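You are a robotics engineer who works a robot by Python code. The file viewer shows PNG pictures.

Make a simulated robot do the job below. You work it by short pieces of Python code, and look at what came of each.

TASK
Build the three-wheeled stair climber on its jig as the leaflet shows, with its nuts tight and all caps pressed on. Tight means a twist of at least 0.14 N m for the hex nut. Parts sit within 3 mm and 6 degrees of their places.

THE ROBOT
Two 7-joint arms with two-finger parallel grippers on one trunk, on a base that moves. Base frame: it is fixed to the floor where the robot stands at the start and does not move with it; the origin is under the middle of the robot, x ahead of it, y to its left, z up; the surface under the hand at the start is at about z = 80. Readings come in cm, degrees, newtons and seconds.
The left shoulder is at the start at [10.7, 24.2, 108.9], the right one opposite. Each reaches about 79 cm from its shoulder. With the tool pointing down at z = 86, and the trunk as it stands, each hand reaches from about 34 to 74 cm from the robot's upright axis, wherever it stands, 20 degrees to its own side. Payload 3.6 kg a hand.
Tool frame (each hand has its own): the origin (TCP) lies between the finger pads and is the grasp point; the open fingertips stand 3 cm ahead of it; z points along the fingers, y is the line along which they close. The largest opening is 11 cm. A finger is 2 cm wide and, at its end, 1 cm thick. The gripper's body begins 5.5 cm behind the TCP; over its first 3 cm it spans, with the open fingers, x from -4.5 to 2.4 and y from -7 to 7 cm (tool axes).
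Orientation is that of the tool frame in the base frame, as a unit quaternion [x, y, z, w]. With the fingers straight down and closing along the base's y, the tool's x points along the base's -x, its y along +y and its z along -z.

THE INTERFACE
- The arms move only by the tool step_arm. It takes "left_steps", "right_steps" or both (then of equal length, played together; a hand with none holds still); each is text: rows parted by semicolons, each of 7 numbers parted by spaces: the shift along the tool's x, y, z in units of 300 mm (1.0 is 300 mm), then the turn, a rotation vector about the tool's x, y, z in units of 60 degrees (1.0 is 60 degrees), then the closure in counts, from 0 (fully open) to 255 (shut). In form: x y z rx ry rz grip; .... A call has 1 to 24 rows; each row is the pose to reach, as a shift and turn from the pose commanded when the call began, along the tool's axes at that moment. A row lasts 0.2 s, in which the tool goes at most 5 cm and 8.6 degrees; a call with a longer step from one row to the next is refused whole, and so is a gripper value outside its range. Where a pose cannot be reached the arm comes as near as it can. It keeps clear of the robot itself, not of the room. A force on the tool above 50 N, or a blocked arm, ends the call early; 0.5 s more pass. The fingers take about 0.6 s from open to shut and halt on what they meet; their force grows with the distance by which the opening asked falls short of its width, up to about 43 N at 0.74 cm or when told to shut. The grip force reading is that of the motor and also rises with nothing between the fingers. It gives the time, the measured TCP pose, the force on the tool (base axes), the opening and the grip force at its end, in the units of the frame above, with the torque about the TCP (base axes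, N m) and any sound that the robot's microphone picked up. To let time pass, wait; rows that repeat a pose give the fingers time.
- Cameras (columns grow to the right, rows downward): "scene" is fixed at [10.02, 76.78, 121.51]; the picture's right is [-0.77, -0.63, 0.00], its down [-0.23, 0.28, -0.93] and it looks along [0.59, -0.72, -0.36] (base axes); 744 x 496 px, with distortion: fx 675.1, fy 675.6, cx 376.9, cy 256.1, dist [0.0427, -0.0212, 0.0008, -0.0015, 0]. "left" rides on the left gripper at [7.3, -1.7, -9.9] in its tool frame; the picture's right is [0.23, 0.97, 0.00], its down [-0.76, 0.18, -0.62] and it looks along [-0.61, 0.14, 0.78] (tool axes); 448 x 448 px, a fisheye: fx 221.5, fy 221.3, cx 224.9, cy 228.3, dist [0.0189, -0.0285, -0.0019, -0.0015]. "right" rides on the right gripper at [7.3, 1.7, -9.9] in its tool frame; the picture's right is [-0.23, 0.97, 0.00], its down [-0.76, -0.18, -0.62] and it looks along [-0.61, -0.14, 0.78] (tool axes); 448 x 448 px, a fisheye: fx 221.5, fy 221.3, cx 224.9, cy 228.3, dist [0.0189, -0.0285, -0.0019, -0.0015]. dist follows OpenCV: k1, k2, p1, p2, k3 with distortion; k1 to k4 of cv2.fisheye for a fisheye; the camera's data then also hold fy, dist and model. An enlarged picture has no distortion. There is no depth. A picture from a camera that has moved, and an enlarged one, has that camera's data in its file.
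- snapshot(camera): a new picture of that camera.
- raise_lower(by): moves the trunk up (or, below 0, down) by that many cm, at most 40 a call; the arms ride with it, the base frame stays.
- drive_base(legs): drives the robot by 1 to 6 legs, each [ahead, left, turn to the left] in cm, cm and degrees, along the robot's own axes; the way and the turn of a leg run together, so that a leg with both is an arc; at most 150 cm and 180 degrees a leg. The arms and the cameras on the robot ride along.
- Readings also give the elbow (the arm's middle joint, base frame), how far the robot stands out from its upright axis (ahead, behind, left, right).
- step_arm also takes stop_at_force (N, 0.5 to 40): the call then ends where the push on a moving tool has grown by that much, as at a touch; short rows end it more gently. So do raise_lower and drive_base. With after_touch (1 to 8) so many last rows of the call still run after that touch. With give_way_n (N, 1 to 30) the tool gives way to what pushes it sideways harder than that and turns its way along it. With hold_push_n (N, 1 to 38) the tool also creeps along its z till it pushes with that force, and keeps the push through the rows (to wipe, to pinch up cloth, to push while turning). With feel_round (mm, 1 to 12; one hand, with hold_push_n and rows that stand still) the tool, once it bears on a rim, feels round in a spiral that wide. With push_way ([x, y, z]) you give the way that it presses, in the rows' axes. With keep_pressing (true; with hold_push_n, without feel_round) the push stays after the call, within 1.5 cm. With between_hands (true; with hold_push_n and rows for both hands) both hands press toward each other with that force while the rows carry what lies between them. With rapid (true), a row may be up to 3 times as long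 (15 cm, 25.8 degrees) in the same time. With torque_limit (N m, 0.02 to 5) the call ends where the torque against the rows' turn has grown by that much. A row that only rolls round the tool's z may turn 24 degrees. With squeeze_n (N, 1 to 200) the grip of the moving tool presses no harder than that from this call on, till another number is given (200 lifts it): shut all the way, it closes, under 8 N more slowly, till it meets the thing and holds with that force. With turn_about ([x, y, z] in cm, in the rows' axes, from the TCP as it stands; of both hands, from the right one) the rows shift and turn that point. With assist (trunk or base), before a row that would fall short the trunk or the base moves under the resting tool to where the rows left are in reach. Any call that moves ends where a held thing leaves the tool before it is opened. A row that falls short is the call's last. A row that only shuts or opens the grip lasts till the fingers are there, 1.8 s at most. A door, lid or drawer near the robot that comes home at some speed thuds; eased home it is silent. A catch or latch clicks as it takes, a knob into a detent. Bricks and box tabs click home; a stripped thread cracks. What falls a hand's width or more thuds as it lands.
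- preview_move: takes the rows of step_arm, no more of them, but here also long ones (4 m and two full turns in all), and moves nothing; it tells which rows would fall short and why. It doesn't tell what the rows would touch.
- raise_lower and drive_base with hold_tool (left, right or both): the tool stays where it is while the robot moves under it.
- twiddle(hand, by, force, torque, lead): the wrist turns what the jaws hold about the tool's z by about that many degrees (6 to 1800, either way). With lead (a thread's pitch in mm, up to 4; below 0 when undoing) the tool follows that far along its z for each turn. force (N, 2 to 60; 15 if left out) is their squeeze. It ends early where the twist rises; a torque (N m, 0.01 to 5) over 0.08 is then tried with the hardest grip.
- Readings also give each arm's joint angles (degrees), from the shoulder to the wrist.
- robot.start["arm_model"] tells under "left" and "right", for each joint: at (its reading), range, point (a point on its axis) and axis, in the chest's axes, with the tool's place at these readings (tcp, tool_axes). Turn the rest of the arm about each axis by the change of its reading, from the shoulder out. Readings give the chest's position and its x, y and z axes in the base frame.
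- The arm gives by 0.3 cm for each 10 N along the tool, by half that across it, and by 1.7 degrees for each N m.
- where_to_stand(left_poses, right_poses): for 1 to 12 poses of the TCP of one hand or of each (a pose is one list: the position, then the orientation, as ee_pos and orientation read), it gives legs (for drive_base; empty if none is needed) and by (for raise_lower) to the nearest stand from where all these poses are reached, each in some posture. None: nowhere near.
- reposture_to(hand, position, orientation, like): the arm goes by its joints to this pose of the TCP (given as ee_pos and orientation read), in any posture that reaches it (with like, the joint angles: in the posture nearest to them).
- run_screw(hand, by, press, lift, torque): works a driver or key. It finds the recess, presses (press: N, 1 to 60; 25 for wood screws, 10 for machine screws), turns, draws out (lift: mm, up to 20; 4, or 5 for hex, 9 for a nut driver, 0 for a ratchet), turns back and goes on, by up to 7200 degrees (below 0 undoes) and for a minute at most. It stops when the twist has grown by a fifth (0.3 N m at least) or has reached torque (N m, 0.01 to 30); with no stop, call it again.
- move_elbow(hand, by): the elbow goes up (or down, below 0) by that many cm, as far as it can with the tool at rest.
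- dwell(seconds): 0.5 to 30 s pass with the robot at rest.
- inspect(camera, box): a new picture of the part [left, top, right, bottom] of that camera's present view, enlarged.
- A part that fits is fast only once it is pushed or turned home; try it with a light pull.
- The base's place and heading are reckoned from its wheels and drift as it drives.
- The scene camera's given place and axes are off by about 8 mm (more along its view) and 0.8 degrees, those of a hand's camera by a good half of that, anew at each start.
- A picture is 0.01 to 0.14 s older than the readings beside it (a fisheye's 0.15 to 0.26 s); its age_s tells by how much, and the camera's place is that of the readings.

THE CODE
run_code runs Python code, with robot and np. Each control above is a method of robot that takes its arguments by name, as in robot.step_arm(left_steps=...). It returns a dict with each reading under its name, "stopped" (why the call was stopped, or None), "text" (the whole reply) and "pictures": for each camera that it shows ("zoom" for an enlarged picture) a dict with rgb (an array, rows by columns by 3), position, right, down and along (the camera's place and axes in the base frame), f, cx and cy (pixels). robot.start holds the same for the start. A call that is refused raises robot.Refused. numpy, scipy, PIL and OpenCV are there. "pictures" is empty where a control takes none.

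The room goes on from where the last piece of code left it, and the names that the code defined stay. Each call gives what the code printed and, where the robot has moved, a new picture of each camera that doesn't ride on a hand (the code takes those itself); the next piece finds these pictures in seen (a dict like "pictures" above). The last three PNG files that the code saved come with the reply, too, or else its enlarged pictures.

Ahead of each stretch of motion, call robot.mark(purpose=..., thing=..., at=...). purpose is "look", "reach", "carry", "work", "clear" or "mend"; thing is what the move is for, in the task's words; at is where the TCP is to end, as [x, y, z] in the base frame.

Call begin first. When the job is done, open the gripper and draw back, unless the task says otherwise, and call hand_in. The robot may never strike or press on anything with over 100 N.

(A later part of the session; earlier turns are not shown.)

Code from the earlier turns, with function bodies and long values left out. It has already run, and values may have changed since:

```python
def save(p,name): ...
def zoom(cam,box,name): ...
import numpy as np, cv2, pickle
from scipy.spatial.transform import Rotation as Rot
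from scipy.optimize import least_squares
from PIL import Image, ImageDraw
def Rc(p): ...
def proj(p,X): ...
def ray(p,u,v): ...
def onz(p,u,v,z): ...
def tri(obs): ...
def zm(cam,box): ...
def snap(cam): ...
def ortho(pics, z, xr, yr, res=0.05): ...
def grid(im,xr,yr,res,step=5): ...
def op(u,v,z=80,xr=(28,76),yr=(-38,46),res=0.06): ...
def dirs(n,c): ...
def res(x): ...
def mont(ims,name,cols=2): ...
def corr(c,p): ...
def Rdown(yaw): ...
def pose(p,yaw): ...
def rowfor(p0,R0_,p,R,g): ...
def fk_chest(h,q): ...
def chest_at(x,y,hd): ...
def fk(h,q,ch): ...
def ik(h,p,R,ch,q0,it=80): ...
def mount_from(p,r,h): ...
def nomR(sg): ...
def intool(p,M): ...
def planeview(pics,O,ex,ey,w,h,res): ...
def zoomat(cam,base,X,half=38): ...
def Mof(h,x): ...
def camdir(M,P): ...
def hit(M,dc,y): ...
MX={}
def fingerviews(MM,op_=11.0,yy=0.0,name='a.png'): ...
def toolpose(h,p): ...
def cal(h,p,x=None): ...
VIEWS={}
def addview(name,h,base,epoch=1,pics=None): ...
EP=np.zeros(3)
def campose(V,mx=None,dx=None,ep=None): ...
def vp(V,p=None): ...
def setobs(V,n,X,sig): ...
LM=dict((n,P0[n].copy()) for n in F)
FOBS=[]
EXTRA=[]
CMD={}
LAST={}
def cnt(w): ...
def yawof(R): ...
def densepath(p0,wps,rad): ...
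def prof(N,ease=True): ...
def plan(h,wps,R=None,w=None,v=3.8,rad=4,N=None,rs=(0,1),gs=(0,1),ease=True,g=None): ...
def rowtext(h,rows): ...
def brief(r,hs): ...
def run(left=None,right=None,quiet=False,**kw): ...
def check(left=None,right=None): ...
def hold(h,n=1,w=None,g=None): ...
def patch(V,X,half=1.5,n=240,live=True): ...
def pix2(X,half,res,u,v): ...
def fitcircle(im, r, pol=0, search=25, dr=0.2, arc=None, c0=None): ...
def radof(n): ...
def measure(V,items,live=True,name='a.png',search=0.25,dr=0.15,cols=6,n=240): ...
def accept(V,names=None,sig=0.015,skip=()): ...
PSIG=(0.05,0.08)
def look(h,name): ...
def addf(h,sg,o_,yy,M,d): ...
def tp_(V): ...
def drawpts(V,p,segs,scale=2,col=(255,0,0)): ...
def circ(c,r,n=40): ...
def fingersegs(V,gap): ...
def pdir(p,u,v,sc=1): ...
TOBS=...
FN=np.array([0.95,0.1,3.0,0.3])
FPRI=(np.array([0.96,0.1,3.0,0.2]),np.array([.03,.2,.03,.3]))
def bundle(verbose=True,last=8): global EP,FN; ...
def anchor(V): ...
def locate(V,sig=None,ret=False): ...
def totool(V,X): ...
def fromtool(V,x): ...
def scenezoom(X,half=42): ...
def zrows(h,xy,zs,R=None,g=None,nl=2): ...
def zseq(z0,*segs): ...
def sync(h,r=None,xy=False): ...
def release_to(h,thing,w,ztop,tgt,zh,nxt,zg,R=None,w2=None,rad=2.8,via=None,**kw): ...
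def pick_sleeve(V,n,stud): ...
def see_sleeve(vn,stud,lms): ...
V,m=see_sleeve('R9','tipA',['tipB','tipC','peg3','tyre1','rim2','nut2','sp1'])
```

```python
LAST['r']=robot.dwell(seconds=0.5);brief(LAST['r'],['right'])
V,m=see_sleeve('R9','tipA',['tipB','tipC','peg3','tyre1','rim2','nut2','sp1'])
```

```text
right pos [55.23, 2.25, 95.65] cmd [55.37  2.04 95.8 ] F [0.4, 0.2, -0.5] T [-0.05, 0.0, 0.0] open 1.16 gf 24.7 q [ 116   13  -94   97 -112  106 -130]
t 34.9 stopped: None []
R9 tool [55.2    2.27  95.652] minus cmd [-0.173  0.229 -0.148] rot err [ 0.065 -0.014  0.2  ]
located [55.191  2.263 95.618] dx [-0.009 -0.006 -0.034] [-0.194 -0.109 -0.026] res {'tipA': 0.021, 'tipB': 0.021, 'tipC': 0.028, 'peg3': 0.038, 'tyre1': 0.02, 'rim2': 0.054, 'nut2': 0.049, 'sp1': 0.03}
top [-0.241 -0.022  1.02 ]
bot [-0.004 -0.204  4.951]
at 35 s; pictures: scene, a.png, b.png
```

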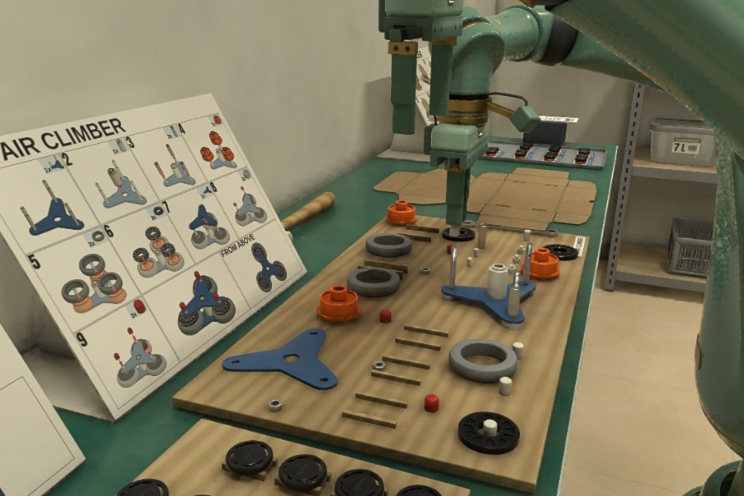

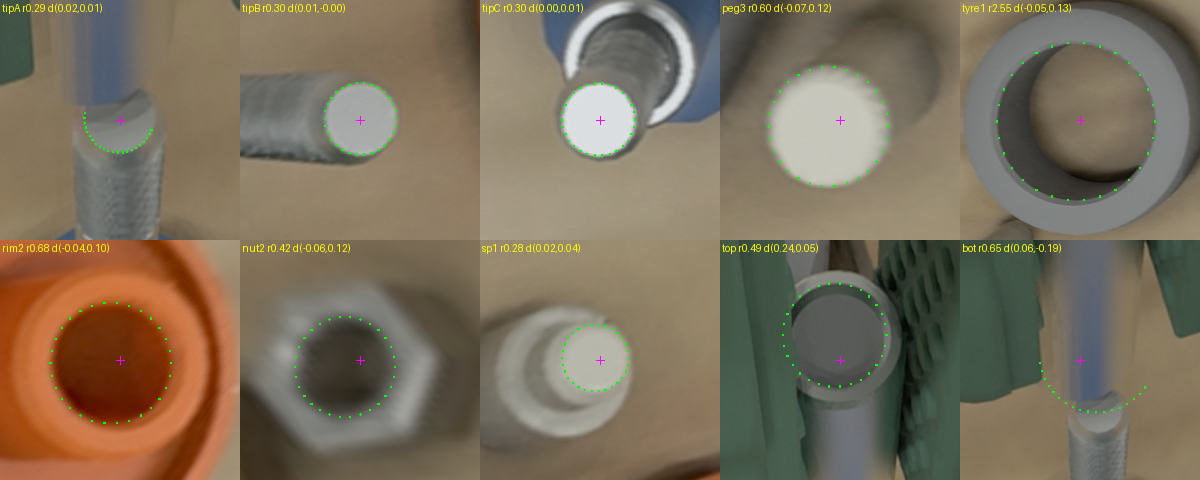

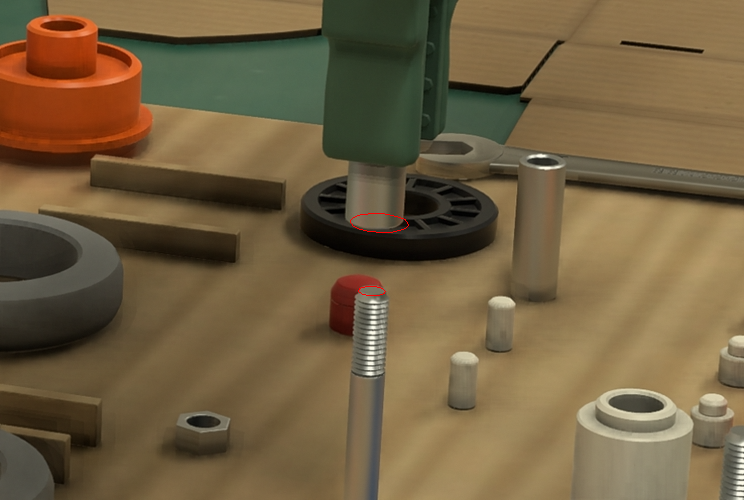

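```python
def bundle(verbose=True,last=8):
    global EP,FN
    vn=[v for v in VIEWS if VIEWS[v]['obs'] and not VIEWS[v].get('off')];ln=[n for n in LM if any(n in VIEWS[v]['obs'] for v in vn)]
    li={n:i for i,n in enumerate(ln)};nv=len(vn);B=25
    x0=np.r_[MX['left'],MX['right'],MX['scene'],EP,FN,np.concatenate([VIEWS[v]['dx'] for v in vn]),np.concatenate([LM[n] for n in ln])]
    pre={v:(np.array([li[n] for n in VIEWS[v]['obs']]),np.array([o[0] for o in VIEWS[v]['obs'].values()]),np.array([o[1] for o in VIEWS[v]['obs'].values()])) for v in vn}
    L0_=np.array([LM[n] for n in ln])
    def f(x,split=False):
        mx={'left':x[:6],'right':x[6:12],'scene':x[12:18]};ep=x[18:21];fn=x[21:25];P=x[B+6*nv:].reshape(-1,3)
        r=[x[:3]/.5,x[3:6]/.008,x[6:9]/.5,x[9:12]/.008,x[12:15]/.8,x[15:18]/.014,ep/np.array([1,1,.02]),(fn-FPRI[0])/FPRI[1],((P-L0_)/5).ravel()]
        Ms={h:Mof(h,mx[h]) for h in('left','right')};fr=[];off=lambda o_:fn[1] if o_>10.9 else fn[3]
        for h,sg,o_,k,dc in FOBS:
            X=hit(Ms[h],dc,(o_/2+off(o_))*sg);fr.append((X[0]+fn[0])/.03 if k=='far' else (X[2]-fn[2])/.05)
        r.append(np.array(fr));det={'fing':np.array(fr)}
        so,sR=campose(VIEWS['S0'],mx['scene'],np.zeros(6),ep);tr=[]
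        for v,o_,sx,sg,dc in TOBS:
            V=VIEWS[v];i=vn.index(v);dx=x[B+6*i:B+6+6*i]
            X=V['t']+dx[:3]+Rot.from_rotvec(dx[3:]).apply(V['Rt']@np.array([sx*fn[0],sg*(o_/2+off(o_)),fn[2]]))
            tr.append(np.cross(dc,sR@(X-so))/(0.05*V.get('ps',1)))
        r+=tr;det['tobs']=np.array(tr)*0.05
        for i,v in enumerate(vn):
            V=VIEWS[v];dx=x[B+6*i:B+6+6*i];o,R=campose(V,mx[V['h']],dx,ep);k=V.get('ps',1)
            r+=[dx[:3]/PSIG[0]/k,dx[3:]/np.radians(PSIG[1])/k]
            idx,D,sg=pre[v];c=(P[idx]-o)@R.T;dist=np.linalg.norm(c,axis=1,keepdims=True)
            e=np.cross(D,c/dist);r.append((e/sg[:,None]).ravel());det[v]=np.linalg.norm(e,axis=1)*dist[:,0]
        for fx in EXTRA: r.append(np.atleast_1d(fx(lambda n:P[li[n]])))
        return det if split else np.concatenate(r)
    o=least_squares(f,x0,loss='soft_l1',f_scale=2.0,x_scale='jac',max_nfev=20);x=o.x
    MX['left'],MX['right'],MX['scene']=x[:6],x[6:12],x[12:18];EP=x[18:21];FN=x[21:25]
    for i,v in enumerate(vn):VIEWS[v]['dx']=x[B+6*i:B+6+6*i]
    for n in ln:LM[n]=x[B+6*nv:].reshape(-1,3)[li[n]].copy()
    cov=np.linalg.pinv(o.jac.T@o.jac);sd=np.sqrt(np.diag(cov));det=f(x,True)
    if verbose:
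        print('cost',round(o.cost,1),'EP',EP,'FN',FN,'fing rms',np.sqrt(np.mean(det['fing']**2)).round(2),'tobs',np.linalg.norm(det['tobs'],axis=1))
        for k,h in enumerate(('left','right','scene')):print(h,MX[h][:3],np.degrees(MX[h][3:]),'sd',sd[6*k:6*k+3],np.degrees(sd[6*k+3:6*k+6]))
        for v in vn[-last:]:
            k=np.argmax(det[v]);print(v,'dx',VIEWS[v]['dx'][:3],np.degrees(VIEWS[v]['dx'][3:]),'rms %.3f'%np.sqrt(np.mean(det[v]**2)),'worst',list(VIEWS[v]['obs'])[k],det[v][k].round(3))
    return {n:sd[B+6*nv:].reshape(-1,3)[li[n]] for n in ln}
for v in('L1','R1','R2','R4','R6','R7','R8'): VIEWS[v]['ps']=3.5
VIEWS['R8']['obs'].pop('tipA')
SD=bundle(last=12)
for n in ['sl3','tipA','tipB','tipC','base_c','nut3','tp_c']: print(n,LM[n])
anchor(V)
def down_sleeve(V,stud,loc):
    anchor(V);z0=CMD['right'][0][2]
    xy=CMD['right'][0][:2]+(LM[stud]-fromtool(V,loc))[:2];print(xy,xy-CMD['right'][0][:2])
    zt=LM[stud][2]+loc[2];zs=LM['base_c'][2]+0.06+loc[2];print('seat',zs)
    rows=zrows('right',xy,zseq(z0,(zt+0.25,0.5),(zt-0.4,0.24),(zs+0.25,0.5),(zs-0.25,0.14)))
    return run(right=rows,stop_at_force=7)
r=down_sleeve(V,'tipA',[-0.11,0,4.8])
```

```text
cost 68.7 EP [-0.027  0.16   0.001] FN [0.973 0.101 2.996 0.332] fing rms 0.18 tobs [0.005 0.014 0.013 0.002 0.016 0.035]
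left [0.373 0.46  0.252] [-0.398  0.229  0.158] sd [0.039 0.026 0.051] [0.074 0.107 0.085]
right [-0.844  0.255  0.628] [-0.02   0.131  0.304] sd [0.034 0.022 0.052] [0.065 0.101 0.078]
scene [ 0.772 -1.461 -1.211] [-0.469  0.726 -0.724] sd [0.146 0.149 0.121] [0.07  0.104 0.096]
S0 dx [ 0.  0. -0.] [ 0.  0. -0.] rms 0.022 worst cornerFL 0.07
L1 dx [ 0.096  0.089 -0.072] [ 0.093  0.028 -0.088] rms 0.027 worst tipB 0.062
R1 dx [ 0.194 -0.095 -0.055] [ 0.066  0.154 -0.072] rms 0.039 worst rim2 0.125
R2 dx [-0.062  0.019 -0.144] [0.142 0.073 0.046] rms 0.016 worst sl2 0.038
L2 dx [-0.044 -0.007 -0.   ] [-0.071  0.     0.014] rms 0.018 worst blk2 0.044
R3 dx [-0.045  0.029 -0.02 ] [0.002 0.003 0.033] rms 0.011 worst sp2 0.013
R4 dx [ 0.081 -0.054 -0.067] [ 0.087 -0.001 -0.034] rms 0.007 worst base_c 0.011
R5 dx [ 0.041 -0.026  0.051] [0.071 0.035 0.01 ] rms 0.007 worst tipB 0.009
R6 dx [ 0.051  0.032 -0.056] [ 0.025  0.004 -0.11 ] rms 0.011 worst sl2 0.021
R7 dx [ 0.028 -0.023  0.151] [-0.009  0.061  0.018] rms 0.007 worst nut2 0.012
R8 dx [0.018 0.046 0.14 ] [-0.135 -0.183 -0.017] rms 0.013 worst sp3 0.018
R9 dx [ 0.013  0.002 -0.051] [-0.152 -0.117 -0.032] rms 0.023 worst rim2 0.035
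sl3 [ 62.478 -18.244  85.452]
tipA [55.403  2.042 88.968]
tipB [48.287 -5.994 88.974]
tipC [44.882  4.191 88.969]
base_c [49.527  0.083 82.71 ]
nut3 [63.267 -3.041 82.122]
tp_c [60.031 28.313 81.77 ]
[55.287  2.017] [ 0.074 -0.255]
seat 87.57036676449427
right pos [55.45, 1.84, 87.57] cmd [55.29  2.02 87.32] F [-1.1, -0.7, 6.7] T [-0.02, 0.05, 0.02] open 1.16 gf 25.1 q [ 108   13  -98   98 -118   99 -126]
t 39.7 stopped: None ["right joints allow a turn about the tool's z of: [320.0, -50.0]"]
at 40 s; pictures: scene
```

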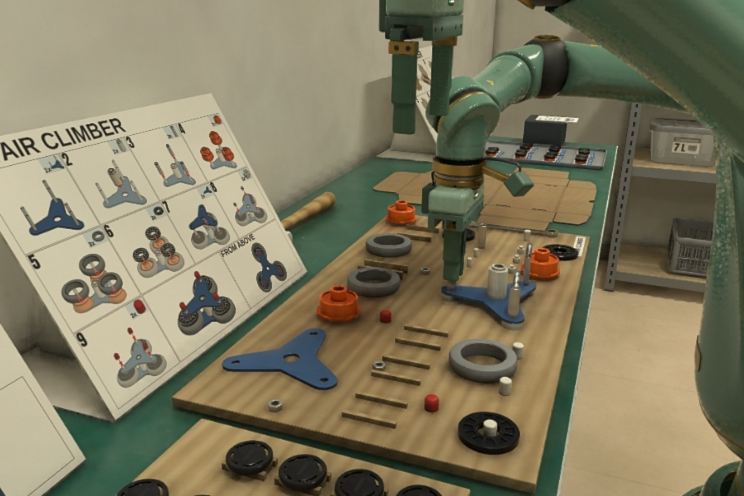

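```python
V=look('right','R10')
measure(V,['tipB','tipC','peg3','tyre1','rim2','sp1','sp2',('tipA',LM['tipA'],0.3,0)],name='a.png',search=0.3);accept(V);locate(V)
_plan=plan
def plan(h,wps,settle=0,**kw):
    rows=_plan(h,wps,**kw);return rows+[rows[-1]]*settle
def release_to(h,thing,w,ztop,tgt,zh,nxt,zg,R=None,w2=None,rad=2.8,via=None,**kw):
    p=CMD[h][0]
    robot.mark(purpose='clear',thing=thing,at=[p[0],p[1],ztop])
    run(**{h:hold(h,1,w=w)},quiet=True)
    robot.mark(purpose='reach',thing=nxt,at=[tgt[0],tgt[1],zg])
    return run(**{h:plan(h,[[p[0],p[1],ztop]]+(via or [])+[[tgt[0],tgt[1],max(ztop-1.5,zh+2.5)],[tgt[0],tgt[1],zh]],R=R,w=w2,rad=rad,rs=(0.25,0.9),gs=(0.3,0.9),settle=1)},**kw)
r=release_to('right','sleeve',2.6,96,LM['sl3'],90.3,'sleeve',86.55)
V=look('right','R11')
measure(V,['sl3','sp1','sp2','sp3','rim2','blk2'],name='b.png',search=0.3);accept(V);locate(V)
```

```text
R10 tool [55.35   1.908 87.568] minus cmd [ 0.063 -0.109  0.247] rot err [0.053 0.074 0.207]
located [55.346  1.955 87.566] dx [-0.004  0.047 -0.002] [-0.024  0.007  0.116] res {'tipB': 0.019, 'peg3': 0.116, 'tyre1': 0.044, 'rim2': 0.021, 'sp1': 0.017, 'sp2': 0.016, 'tipA': 0.01}
right pos [62.88, -18.56, 90.15] cmd [ 62.48 -18.24  90.3 ] F [-1.0, 0.0, -0.5] T [-0.04, 0.0, 0.01] open 2.57 gf 0.1 q [ 115   50 -102  114 -116  101 -148]
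t 43.9 stopped: None ["right joints allow a turn about the tool's z of: [350.0, -30.0]"]
R11 tool [ 62.827 -18.543  90.155] minus cmd [ 0.349 -0.299 -0.145] rot err [-0.041  0.089  0.215]
located [ 62.84  -18.465  90.331] dx [0.014 0.078 0.176] [-0.045  0.041 -0.117] res {'sl3': 0.053, 'sp1': 0.046, 'sp2': 0.004, 'sp3': 0.014, 'rim2': 0.008, 'blk2': 0.236}
at 44 s; pictures: scene, a.png, b.png
```

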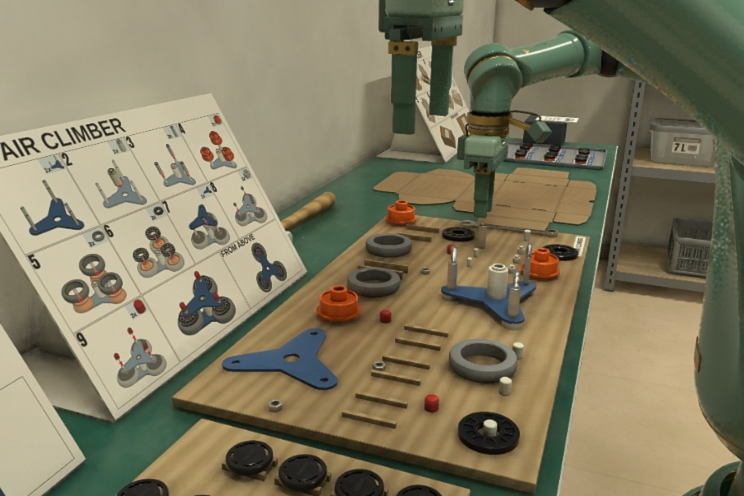

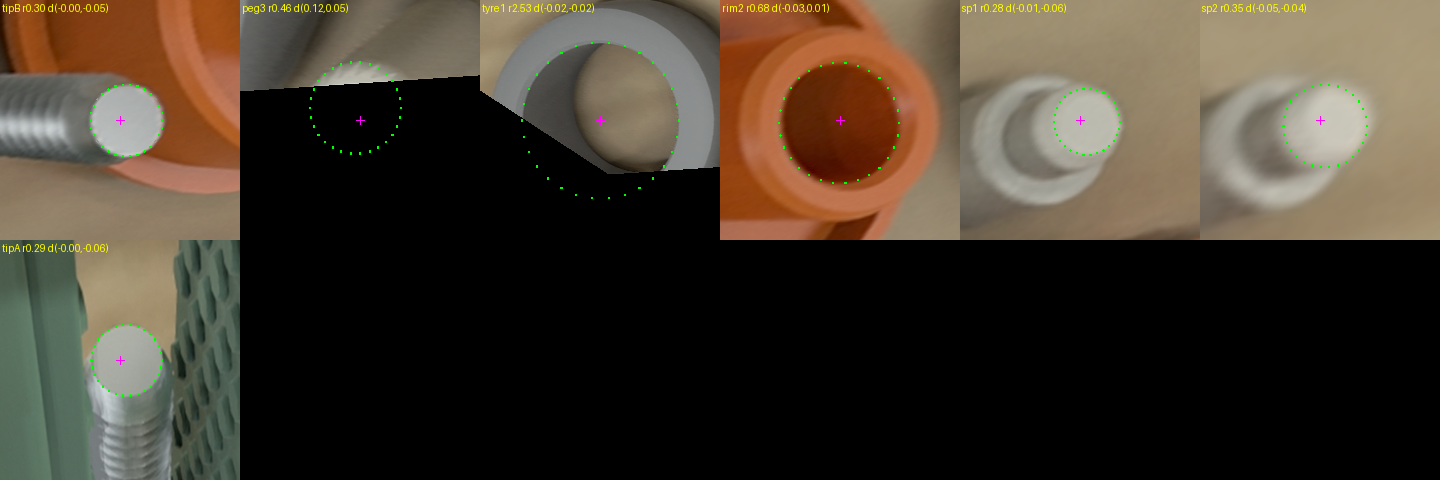

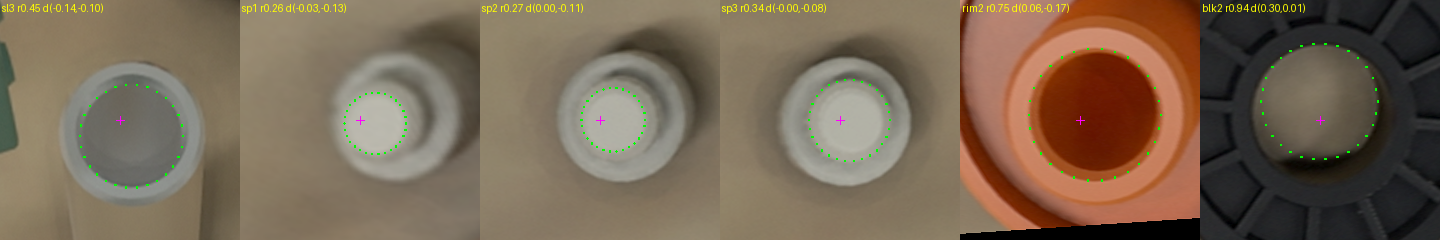

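```python
VIEWS['R10']['obs'].pop('peg3');VIEWS['R10']['obs'].pop('tyre1')
V['obs'].pop('blk2');locate(V);V['ps']=3.5
def prof(N,ease=True):
    if not ease or N<3: return np.arange(1,N+1)/N
    k=np.arange(N)+0.5;a=min(2.5,N/2.5);b=min(3.5,N*0.6)
    w=np.minimum(np.minimum(1,(k+0.3)/a),np.sin(np.minimum(1,(N-k)/b)*np.pi/2)**1.6);return np.cumsum(w)/w.sum()
print(np.diff(np.r_[0,prof(10)])*25)
CMD['right']=(np.r_[tp_(V)[0][:2],V['t'][2]],CMD['right'][1])
s1=LM['sl3']
run(right=plan('right',[[s1[0],s1[1],88.8],[s1[0],s1[1],86.55]],v=1.8,rad=0.7),quiet=True)
run(right=hold('right',1,g=255),squeeze_n=25)
C_=LM['tipB']+[0.15,-0.15,0]
robot.mark(purpose='carry',thing='sleeve',at=[C_[0],C_[1],87.85])
r=run(right=plan('right',[[s1[0],s1[1],97],[C_[0],C_[1],98],[C_[0],C_[1],96]],rad=4,settle=2))
V,m=see_sleeve('R12','tipB',['tipA','tipC','peg3','tyre1','rim2','sp1','sp2',('blk2',LM['blk2'],1.17,0)])
```

```text
located [ 62.851 -18.457  90.303] dx [0.024 0.086 0.148] [-0.003  0.019 -0.044] res {'sl3': 0.049, 'sp1': 0.034, 'sp2': 0.015, 'sp3': 0.021, 'rim2': 0.026}
[1.074 2.417 3.357 3.357 3.357 3.357 3.357 2.841 1.577 0.303]
right pos [62.36, -18.22, 86.7] cmd [ 62.48 -18.24  86.55] F [-0.4, 0.2, 0.3] T [-0.02, 0.07, -0.01] open 1.17 gf 25.2 q [ 111   50 -103  115 -119   96 -144]
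t 46.3 stopped: None ["right joints allow a turn about the tool's z of: [340.0, -30.0]"]
right pos [48.21, -6.17, 96.12] cmd [48.44 -6.14 96.  ] F [1.3, 0.1, -0.2] T [0.0, 0.06, -0.03] open 1.17 gf 24.9 q [ 118   25  -90  124 -110  106 -115]
t 49.0 stopped: None ["right joints allow a turn about the tool's z of: [320.0, -60.0]"]
R12 tool [48.199 -6.168 96.155] minus cmd [-0.238 -0.023  0.155] rot err [0.014 0.004 0.145]
located [48.083 -6.106 96.165] dx [-0.116  0.062  0.01 ] [-0.092  0.044 -0.08 ] res {'tipB': 0.014, 'tipA': 0.031, 'tipC': 0.026, 'peg3': 0.027, 'tyre1': 0.033, 'rim2': 0.043, 'sp1': 0.052, 'sp2': 0.067, 'blk2': 0.053}
top [-0.166  0.058  1.02 ]
bot [-0.185  0.031  4.95 ]
at 49 s; pictures: scene, a.png, b.png
```

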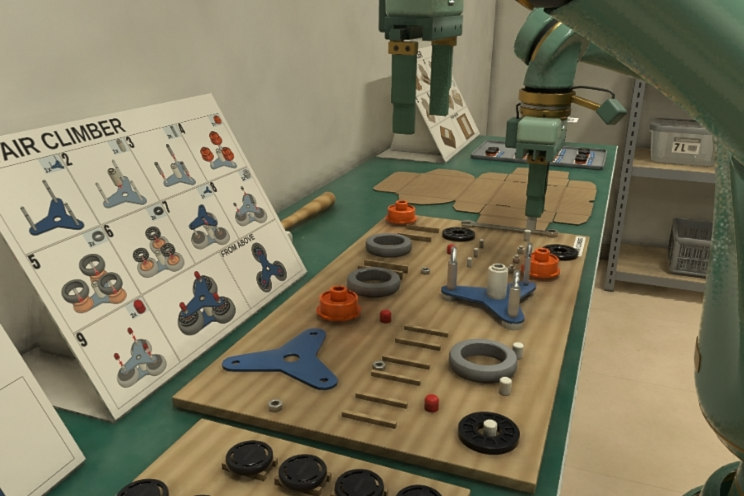

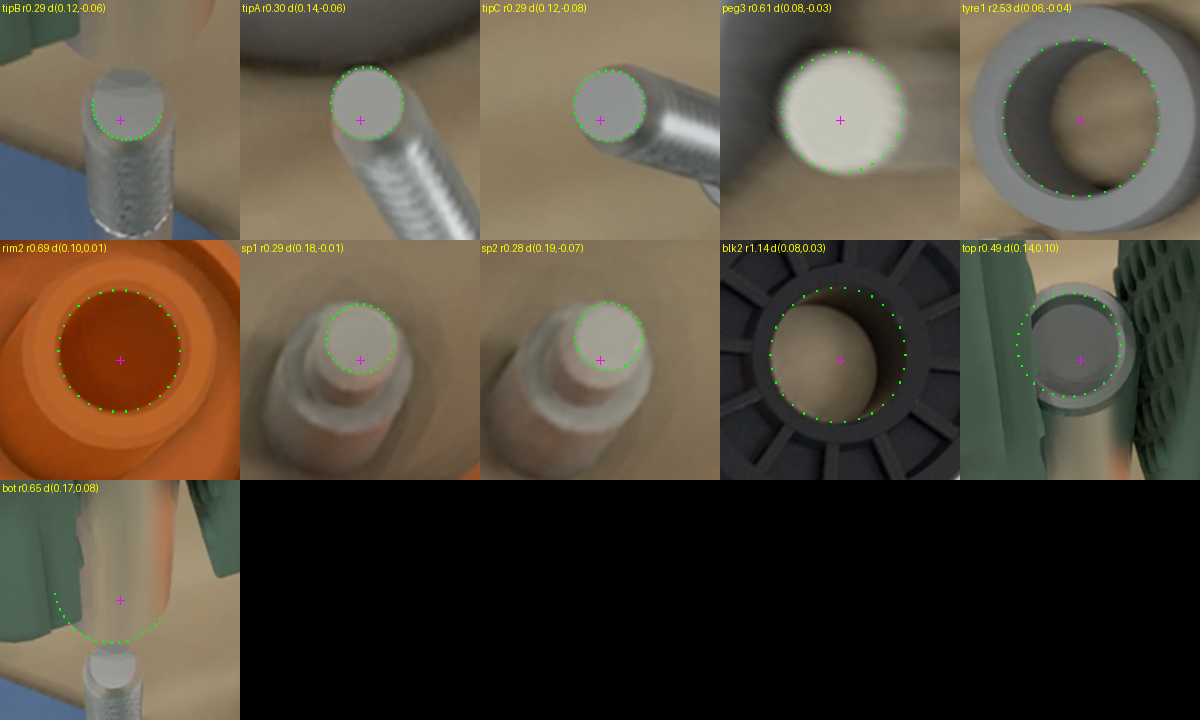

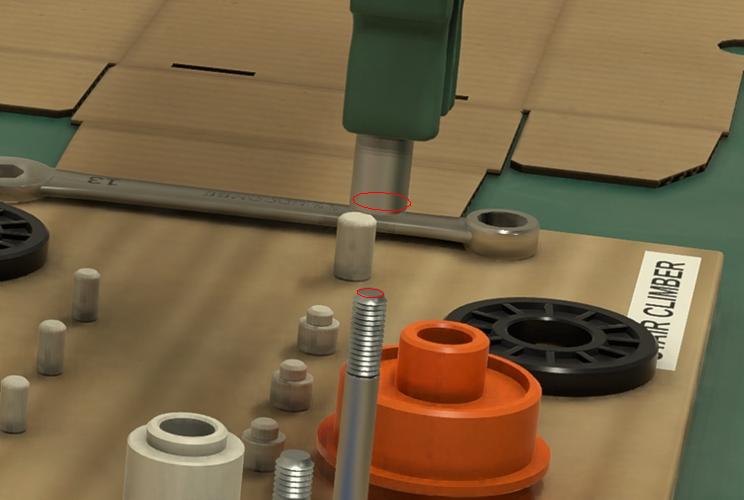

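```python
for n in('sp1','sp2'): V['obs'].pop(n)
locate(V)
ACC={'right':np.array([0.23,-0.10,-0.05]),'left':np.zeros(3)}   # anchor minus long-run mean
def anchor(V,k=1.0):
    h=V['h'];d=tp_(V)[0]-CMD[h][0];tot=ACC[h]+d;new=tot*k
    CMD[h]=(CMD[h][0]+new-ACC[h],CMD[h][1]);ACC[h]=new
def unanchor(h):
    CMD[h]=(CMD[h][0]-ACC[h],CMD[h][1]);ACC[h]=np.zeros(3)
def aimxy(V,loc,X): return (tp_(V)[0]+np.array(X)-fromtool(V,loc))[:2]
anchor(V,0.75);xy=aimxy(V,[-0.2,0.02,5.05],LM['tipB']);print(xy,CMD['right'][0],ACC)
zt=LM['tipB'][2]+5.05;zs=LM['base_c'][2]+0.06+5.05
rows=zrows('right',xy,zseq(CMD['right'][0][2],(zt+0.25,0.5),(zt-0.4,0.24),(zs+0.25,0.5),(zs-0.25,0.14)));print(zs,len(rows))
r=run(right=rows,stop_at_force=7)
```

```text
located [48.079 -6.103 96.182] dx [-0.12   0.065  0.028] [-0.115 -0.027 -0.052] res {'tipB': 0.022, 'tipA': 0.036, 'tipC': 0.023, 'peg3': 0.022, 'tyre1': 0.032, 'rim2': 0.031, 'blk2': 0.021}
[48.1   -6.063] [48.111 -6.088 96.149] {'right': array([-0.096, -0.044,  0.099]), 'left': array([0., 0., 0.])}
87.82036676449427 23
right pos [48.21, -6.08, 87.97] cmd [48.1  -6.06 87.97] F [-1.3, -0.3, 1.7] T [-0.07, 0.08, 0.0] open 1.17 gf 24.7 q [ 110   24  -98  125 -120   99 -110]
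t 54.3 stopped: stopped in row 23 (right hand): the force on the tool changed by as much as was asked; the commanded pose now lies on the row's line, as far along as the tool got ["right joints allow a turn about the tool's z of: [310.0, -70.0]", "stopped in row 23 (right hand): the force on the tool changed by as much as was asked; the commanded pose now lies on the row's line, as far along as the tool got"]
at 54 s; pictures: scene
```

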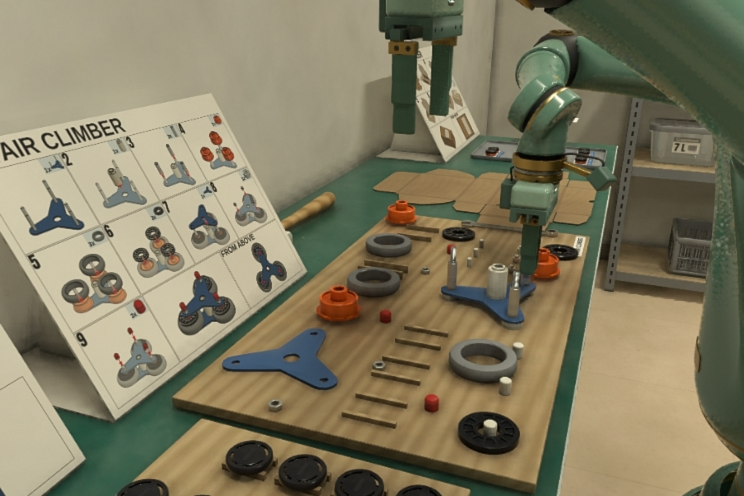

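```python
def sideview(V,X,half=4.5,zr=(81,87),res=0.0125,p=None):
    o,R=campose(V);d=np.array(X[:2])-o[:2];d/=np.linalg.norm(d);ex=np.array([d[1],-d[0],0])
    if p is None:
        b=vp(V);c=np.array([X[0],X[1],sum(zr)/2]);e=np.abs(proj(b,[c+ex*half])[0]-proj(b,[c])[0]).max()
        p=zoomat(V['h'],b,c,half=max(42,e*0.8))
    im=planeview([vp(V,p)],np.array([X[0],X[1],zr[1]])-ex*half,ex,[0,0,-1],int(2*half/res),int((zr[1]-zr[0])/res),res)
    I=Image.fromarray(np.clip(255*(im/255.)**0.75,0,255).astype(np.uint8));dd=ImageDraw.Draw(I,'RGBA')
    for z in np.arange(np.ceil(zr[0]*2)/2,zr[1],0.5):
        v=(zr[1]-z)/res;dd.line([(0,v),(I.width,v)],fill=(0,255,255,90 if z%1==0 else 35));dd.text((2,v),'%g'%z,fill=(255,255,0,255))
    for x in np.arange(-int(half),int(half)+1):
        u=(half+x)/res;dd.line([(u,0),(u,I.height)],fill=(0,255,255,90))
    return I
S=VIEWS['S0']
mont([sideview(S,LM['rim1'],zr=(80.5,86.5)),sideview(S,LM['tyre1'],zr=(79.5,85.5)),sideview(S,LM['blk1'],zr=(79.5,85.5)),sideview(S,LM['redC'],zr=(79.5,85.5))],'a.png')
```

```text
at 54 s; pictures: a.png
```

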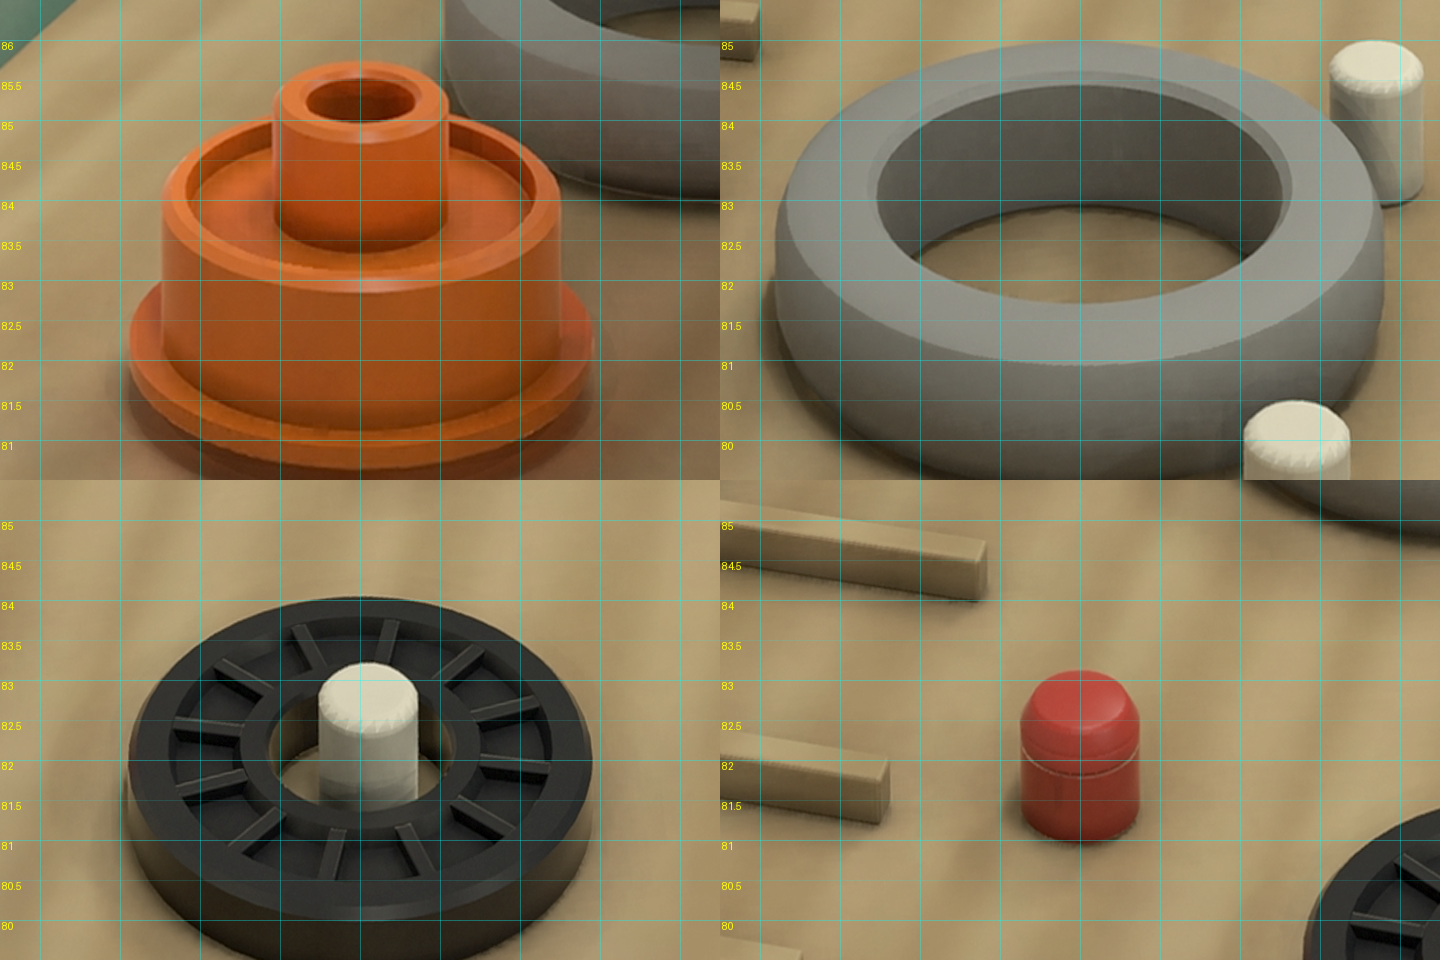

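```python
unanchor('right')
p=CMD['right'][0];X=LM['rim2']
robot.mark(purpose='clear',thing='sleeve',at=[p[0],p[1],95.5])
run(right=hold('right',1,w=2.6),quiet=True)
robot.mark(purpose='reach',thing='orange rim',at=[X[0],X[1],85.75])
r=run(right=plan('right',[[p[0],p[1],95.5],[X[0],X[1],95],[X[0],X[1],85.75]],w=6.6,gs=(0.2,0.6),rad=2.8,v=3))
r=run(right=hold('right',2,g=255),squeeze_n=25)
V=look('right','R13')
measure(V,['tipB','tipA',('hubtop',LM['hubtop']-[0,0,0.08],0.62,1),('blk2',LM['blk2'],1.17,0),'rim2'],name='a.png',search=0.35)
accept(V,['tipB','blk2']);locate(V)
m=measure(V,['rim2'],name=None,search=0.35);print(totool(V,m['rim2']),m['rim2']-LM['rim2'])
Image.fromarray(V['base']['rgb']).resize((896,896),Image.LANCZOS).save('b.png')
```

```text
right pos [49.98, -13.91, 85.94] cmd [ 49.83 -13.91  85.75] F [0.0, -0.7, 0.0] T [0.03, 0.02, -0.02] open 6.59 gf 0.0 q [ 109   40 -103  134 -124   96 -115]
t 57.6 stopped: None ["right joints allow a turn about the tool's z of: [320.0, -60.0]"]
right pos [49.96, -13.93, 85.92] cmd [ 49.83 -13.91  85.75] F [-0.7, 0.6, 0.7] T [0.05, -0.02, -0.03] open 4.89 gf 23.5 q [ 109   40 -103  134 -124   96 -115]
t 58.9 stopped: None ["right joints allow a turn about the tool's z of: [320.0, -60.0]"]
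R13 tool [ 49.929 -13.847  85.865] minus cmd [0.103 0.059 0.115] rot err [0.014 0.141 0.248]
located [ 49.93  -13.812  86.056] dx [0.001 0.034 0.191] [ 0.136  0.08  -0.305] res {'tipB': 0.063, 'blk2': 0.039}
[-0.023 -0.027  0.789] [0.13  0.076 0.   ]
at 59 s; pictures: scene, a.png, b.png
```

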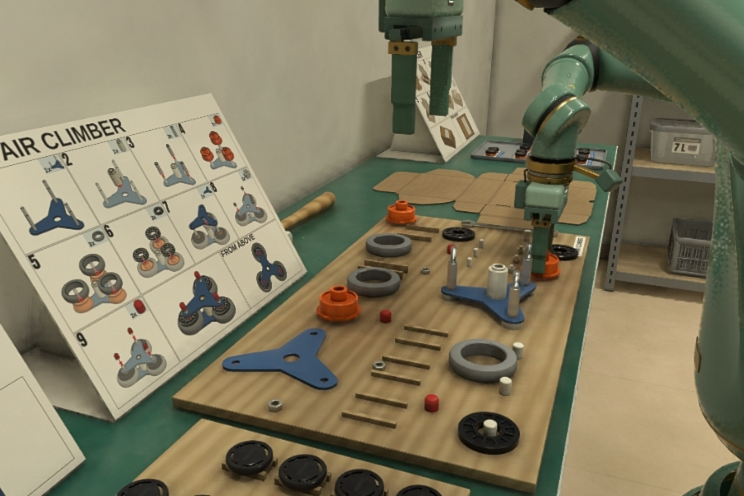

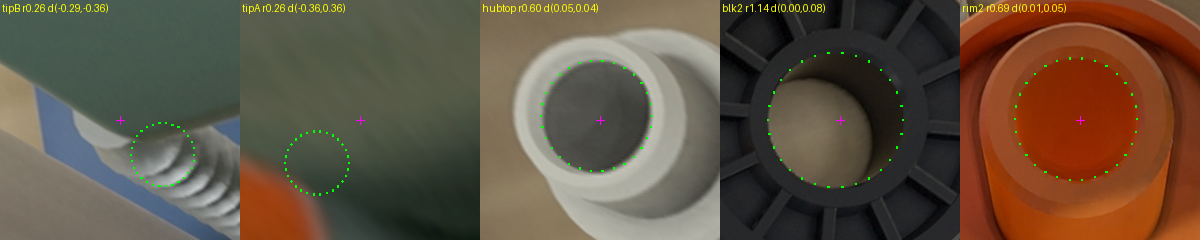

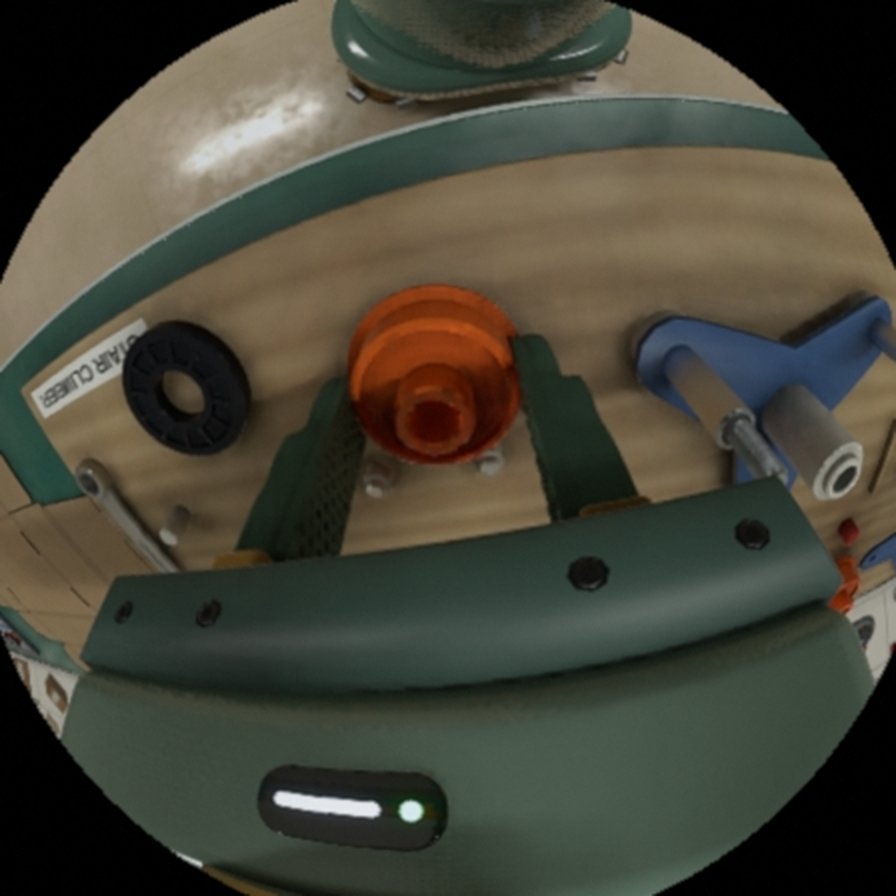

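```python
V['obs'].pop('tipB');locate(V)
m=measure(V,['rim2'],name=None,search=0.35);RT=totool(V,m['rim2']);print(RT)
def heldview(V,z,half=3.6,n=480):
    b=intool(V['base'],Mof(V['h'],MX[V['h']]));X=np.array([0,0,z])
    e=np.abs(proj(b,X+half*np.array([[1,1,0],[1,-1,0],[-1,1,0],[-1,-1,0]]))-proj(b,X)[0]).max()
    p=zoomat(V['h'],b,X,max(38,e*0.95))
    return planeview([intool(p,Mof(V['h'],MX[V['h']]))],[-half,half,z],[0,-1,0],[1,0,0],n,n,2*half/n)
h0=heldview(V,2.0)
p=CMD['right'][0];B_=LM['tipB']
robot.mark(purpose='carry',thing='orange rim',at=[B_[0],B_[1],87.15])
r=run(right=plan('right',[[p[0],p[1],96.3],[B_[0],B_[1],96.3],[B_[0],B_[1],94.4]],rad=3,v=3,settle=2))
V=look('right','R14')
measure(V,['tipA','tipC',('hubtop',LM['hubtop']-[0,0,0.08],0.62,1),'peg3','tyre1',('blk2',LM['blk2'],1.17,0)],name='a.png',search=0.35)
h1=heldview(V,2.0)
mont([h0,h1,np.clip(128+2*(h1.astype(int)-h0),0,255).astype(np.uint8)],'b.png',3)
```

```text
located [ 49.915 -13.892  85.888] dx [-0.015 -0.046  0.023] [-0.017  0.001 -0.009] res {'blk2': 0.008}
[0.078 0.011 0.622]
right pos [48.39, -6.15, 94.43] cmd [48.29 -5.99 94.4 ] F [0.2, -0.3, -0.5] T [-0.02, -0.02, 0.02] open 4.89 gf 23.8 q [ 118   25  -93  124 -111  103 -114]
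t 61.2 stopped: None ["right joints allow a turn about the tool's z of: [320.0, -60.0]"]
R14 tool [48.277 -6.102 94.427] minus cmd [-0.01  -0.108  0.027] rot err [-0.023  0.12   0.242]
at 61 s; pictures: scene, a.png, b.png
```

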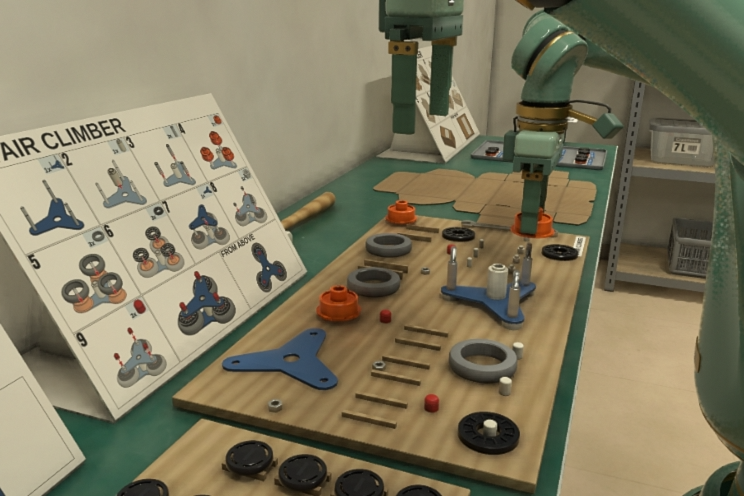

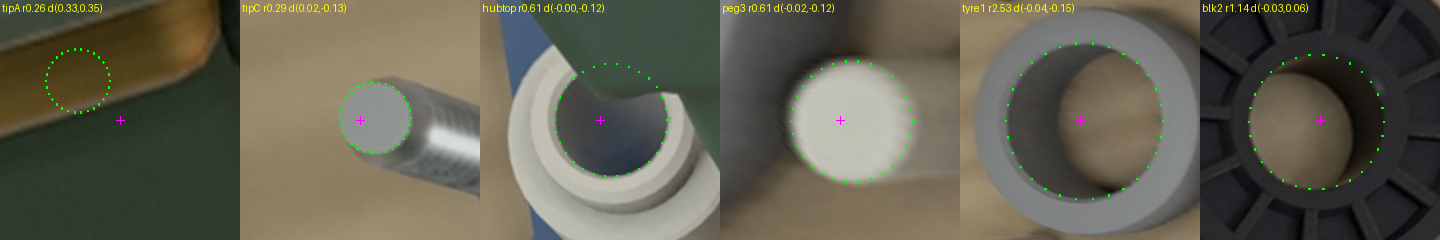

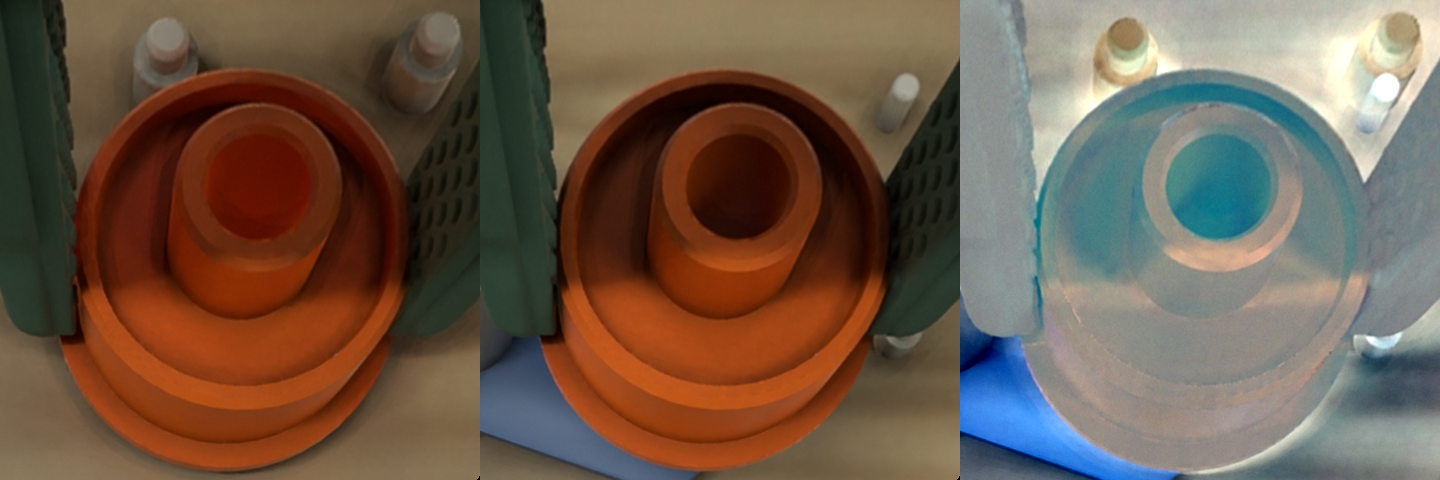

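```python
LM['hubtop']=np.r_[LM['base_c'][:2],87.07]
accept(V,skip=('tipA','hubtop'));locate(V)
def down_rim(V,stud,loc):
    h=V['h'];anchor(V,0.75);xy=aimxy(V,loc,LM[stud]);print('shift',xy-CMD[h][0][:2])
    zp=LM['base_c'][2]+0.06;zt=LM[stud][2]+loc[2];zsl=zp+4.0+loc[2];zs=zp+loc[2]
    rows=zrows(h,xy,zseq(CMD[h][0][2],(zsl+0.25,0.5),(zsl-0.4,0.22),(zs+0.25,0.5),(zs-0.25,0.14)));print('sleeve at',zsl,'seat',zs,len(rows))
    return run(**{h:rows},stop_at_force=7)
drawpts(S,scenezoom(LM['tipB']+[0,0,2]),[circ(LM['tipB'],0.3),circ(fromtool(V,[0.07,0,3.55]),2.9),circ(fromtool(V,[0.07,0,3.85]),2.9)],2).save('b.png')
r=down_rim(V,'tipB',[0.07,0,4.43])
```

```text
located [48.262 -6.054 94.522] dx [-0.016  0.049  0.095] [-0.017 -0.047 -0.052] res {'tipC': 0.038, 'peg3': 0.01, 'tyre1': 0.023, 'blk2': 0.015}
shift [0.092 0.068]
sleeve at 91.20036676449428 seat 87.20036676449428 21
right pos [48.52, -5.98, 87.15] cmd [48.36 -5.97 87.12] F [-0.9, 0.4, 2.3] T [0.0, 0.03, 0.01] open 4.89 gf 23.9 q [ 110   24  -99  124 -120   98 -109]
t 66.3 stopped: stopped in row 21 (right hand): the force on the tool changed by as much as was asked; the commanded pose now lies on the row's line, as far along as the tool got ["right joints allow a turn about the tool's z of: [310.0, -70.0]", "stopped in row 21 (right hand): the force on the tool changed by as much as was asked; the commanded pose now lies on the row's line, as far along as the tool got"]
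at 66 s; pictures: scene, b.png
```

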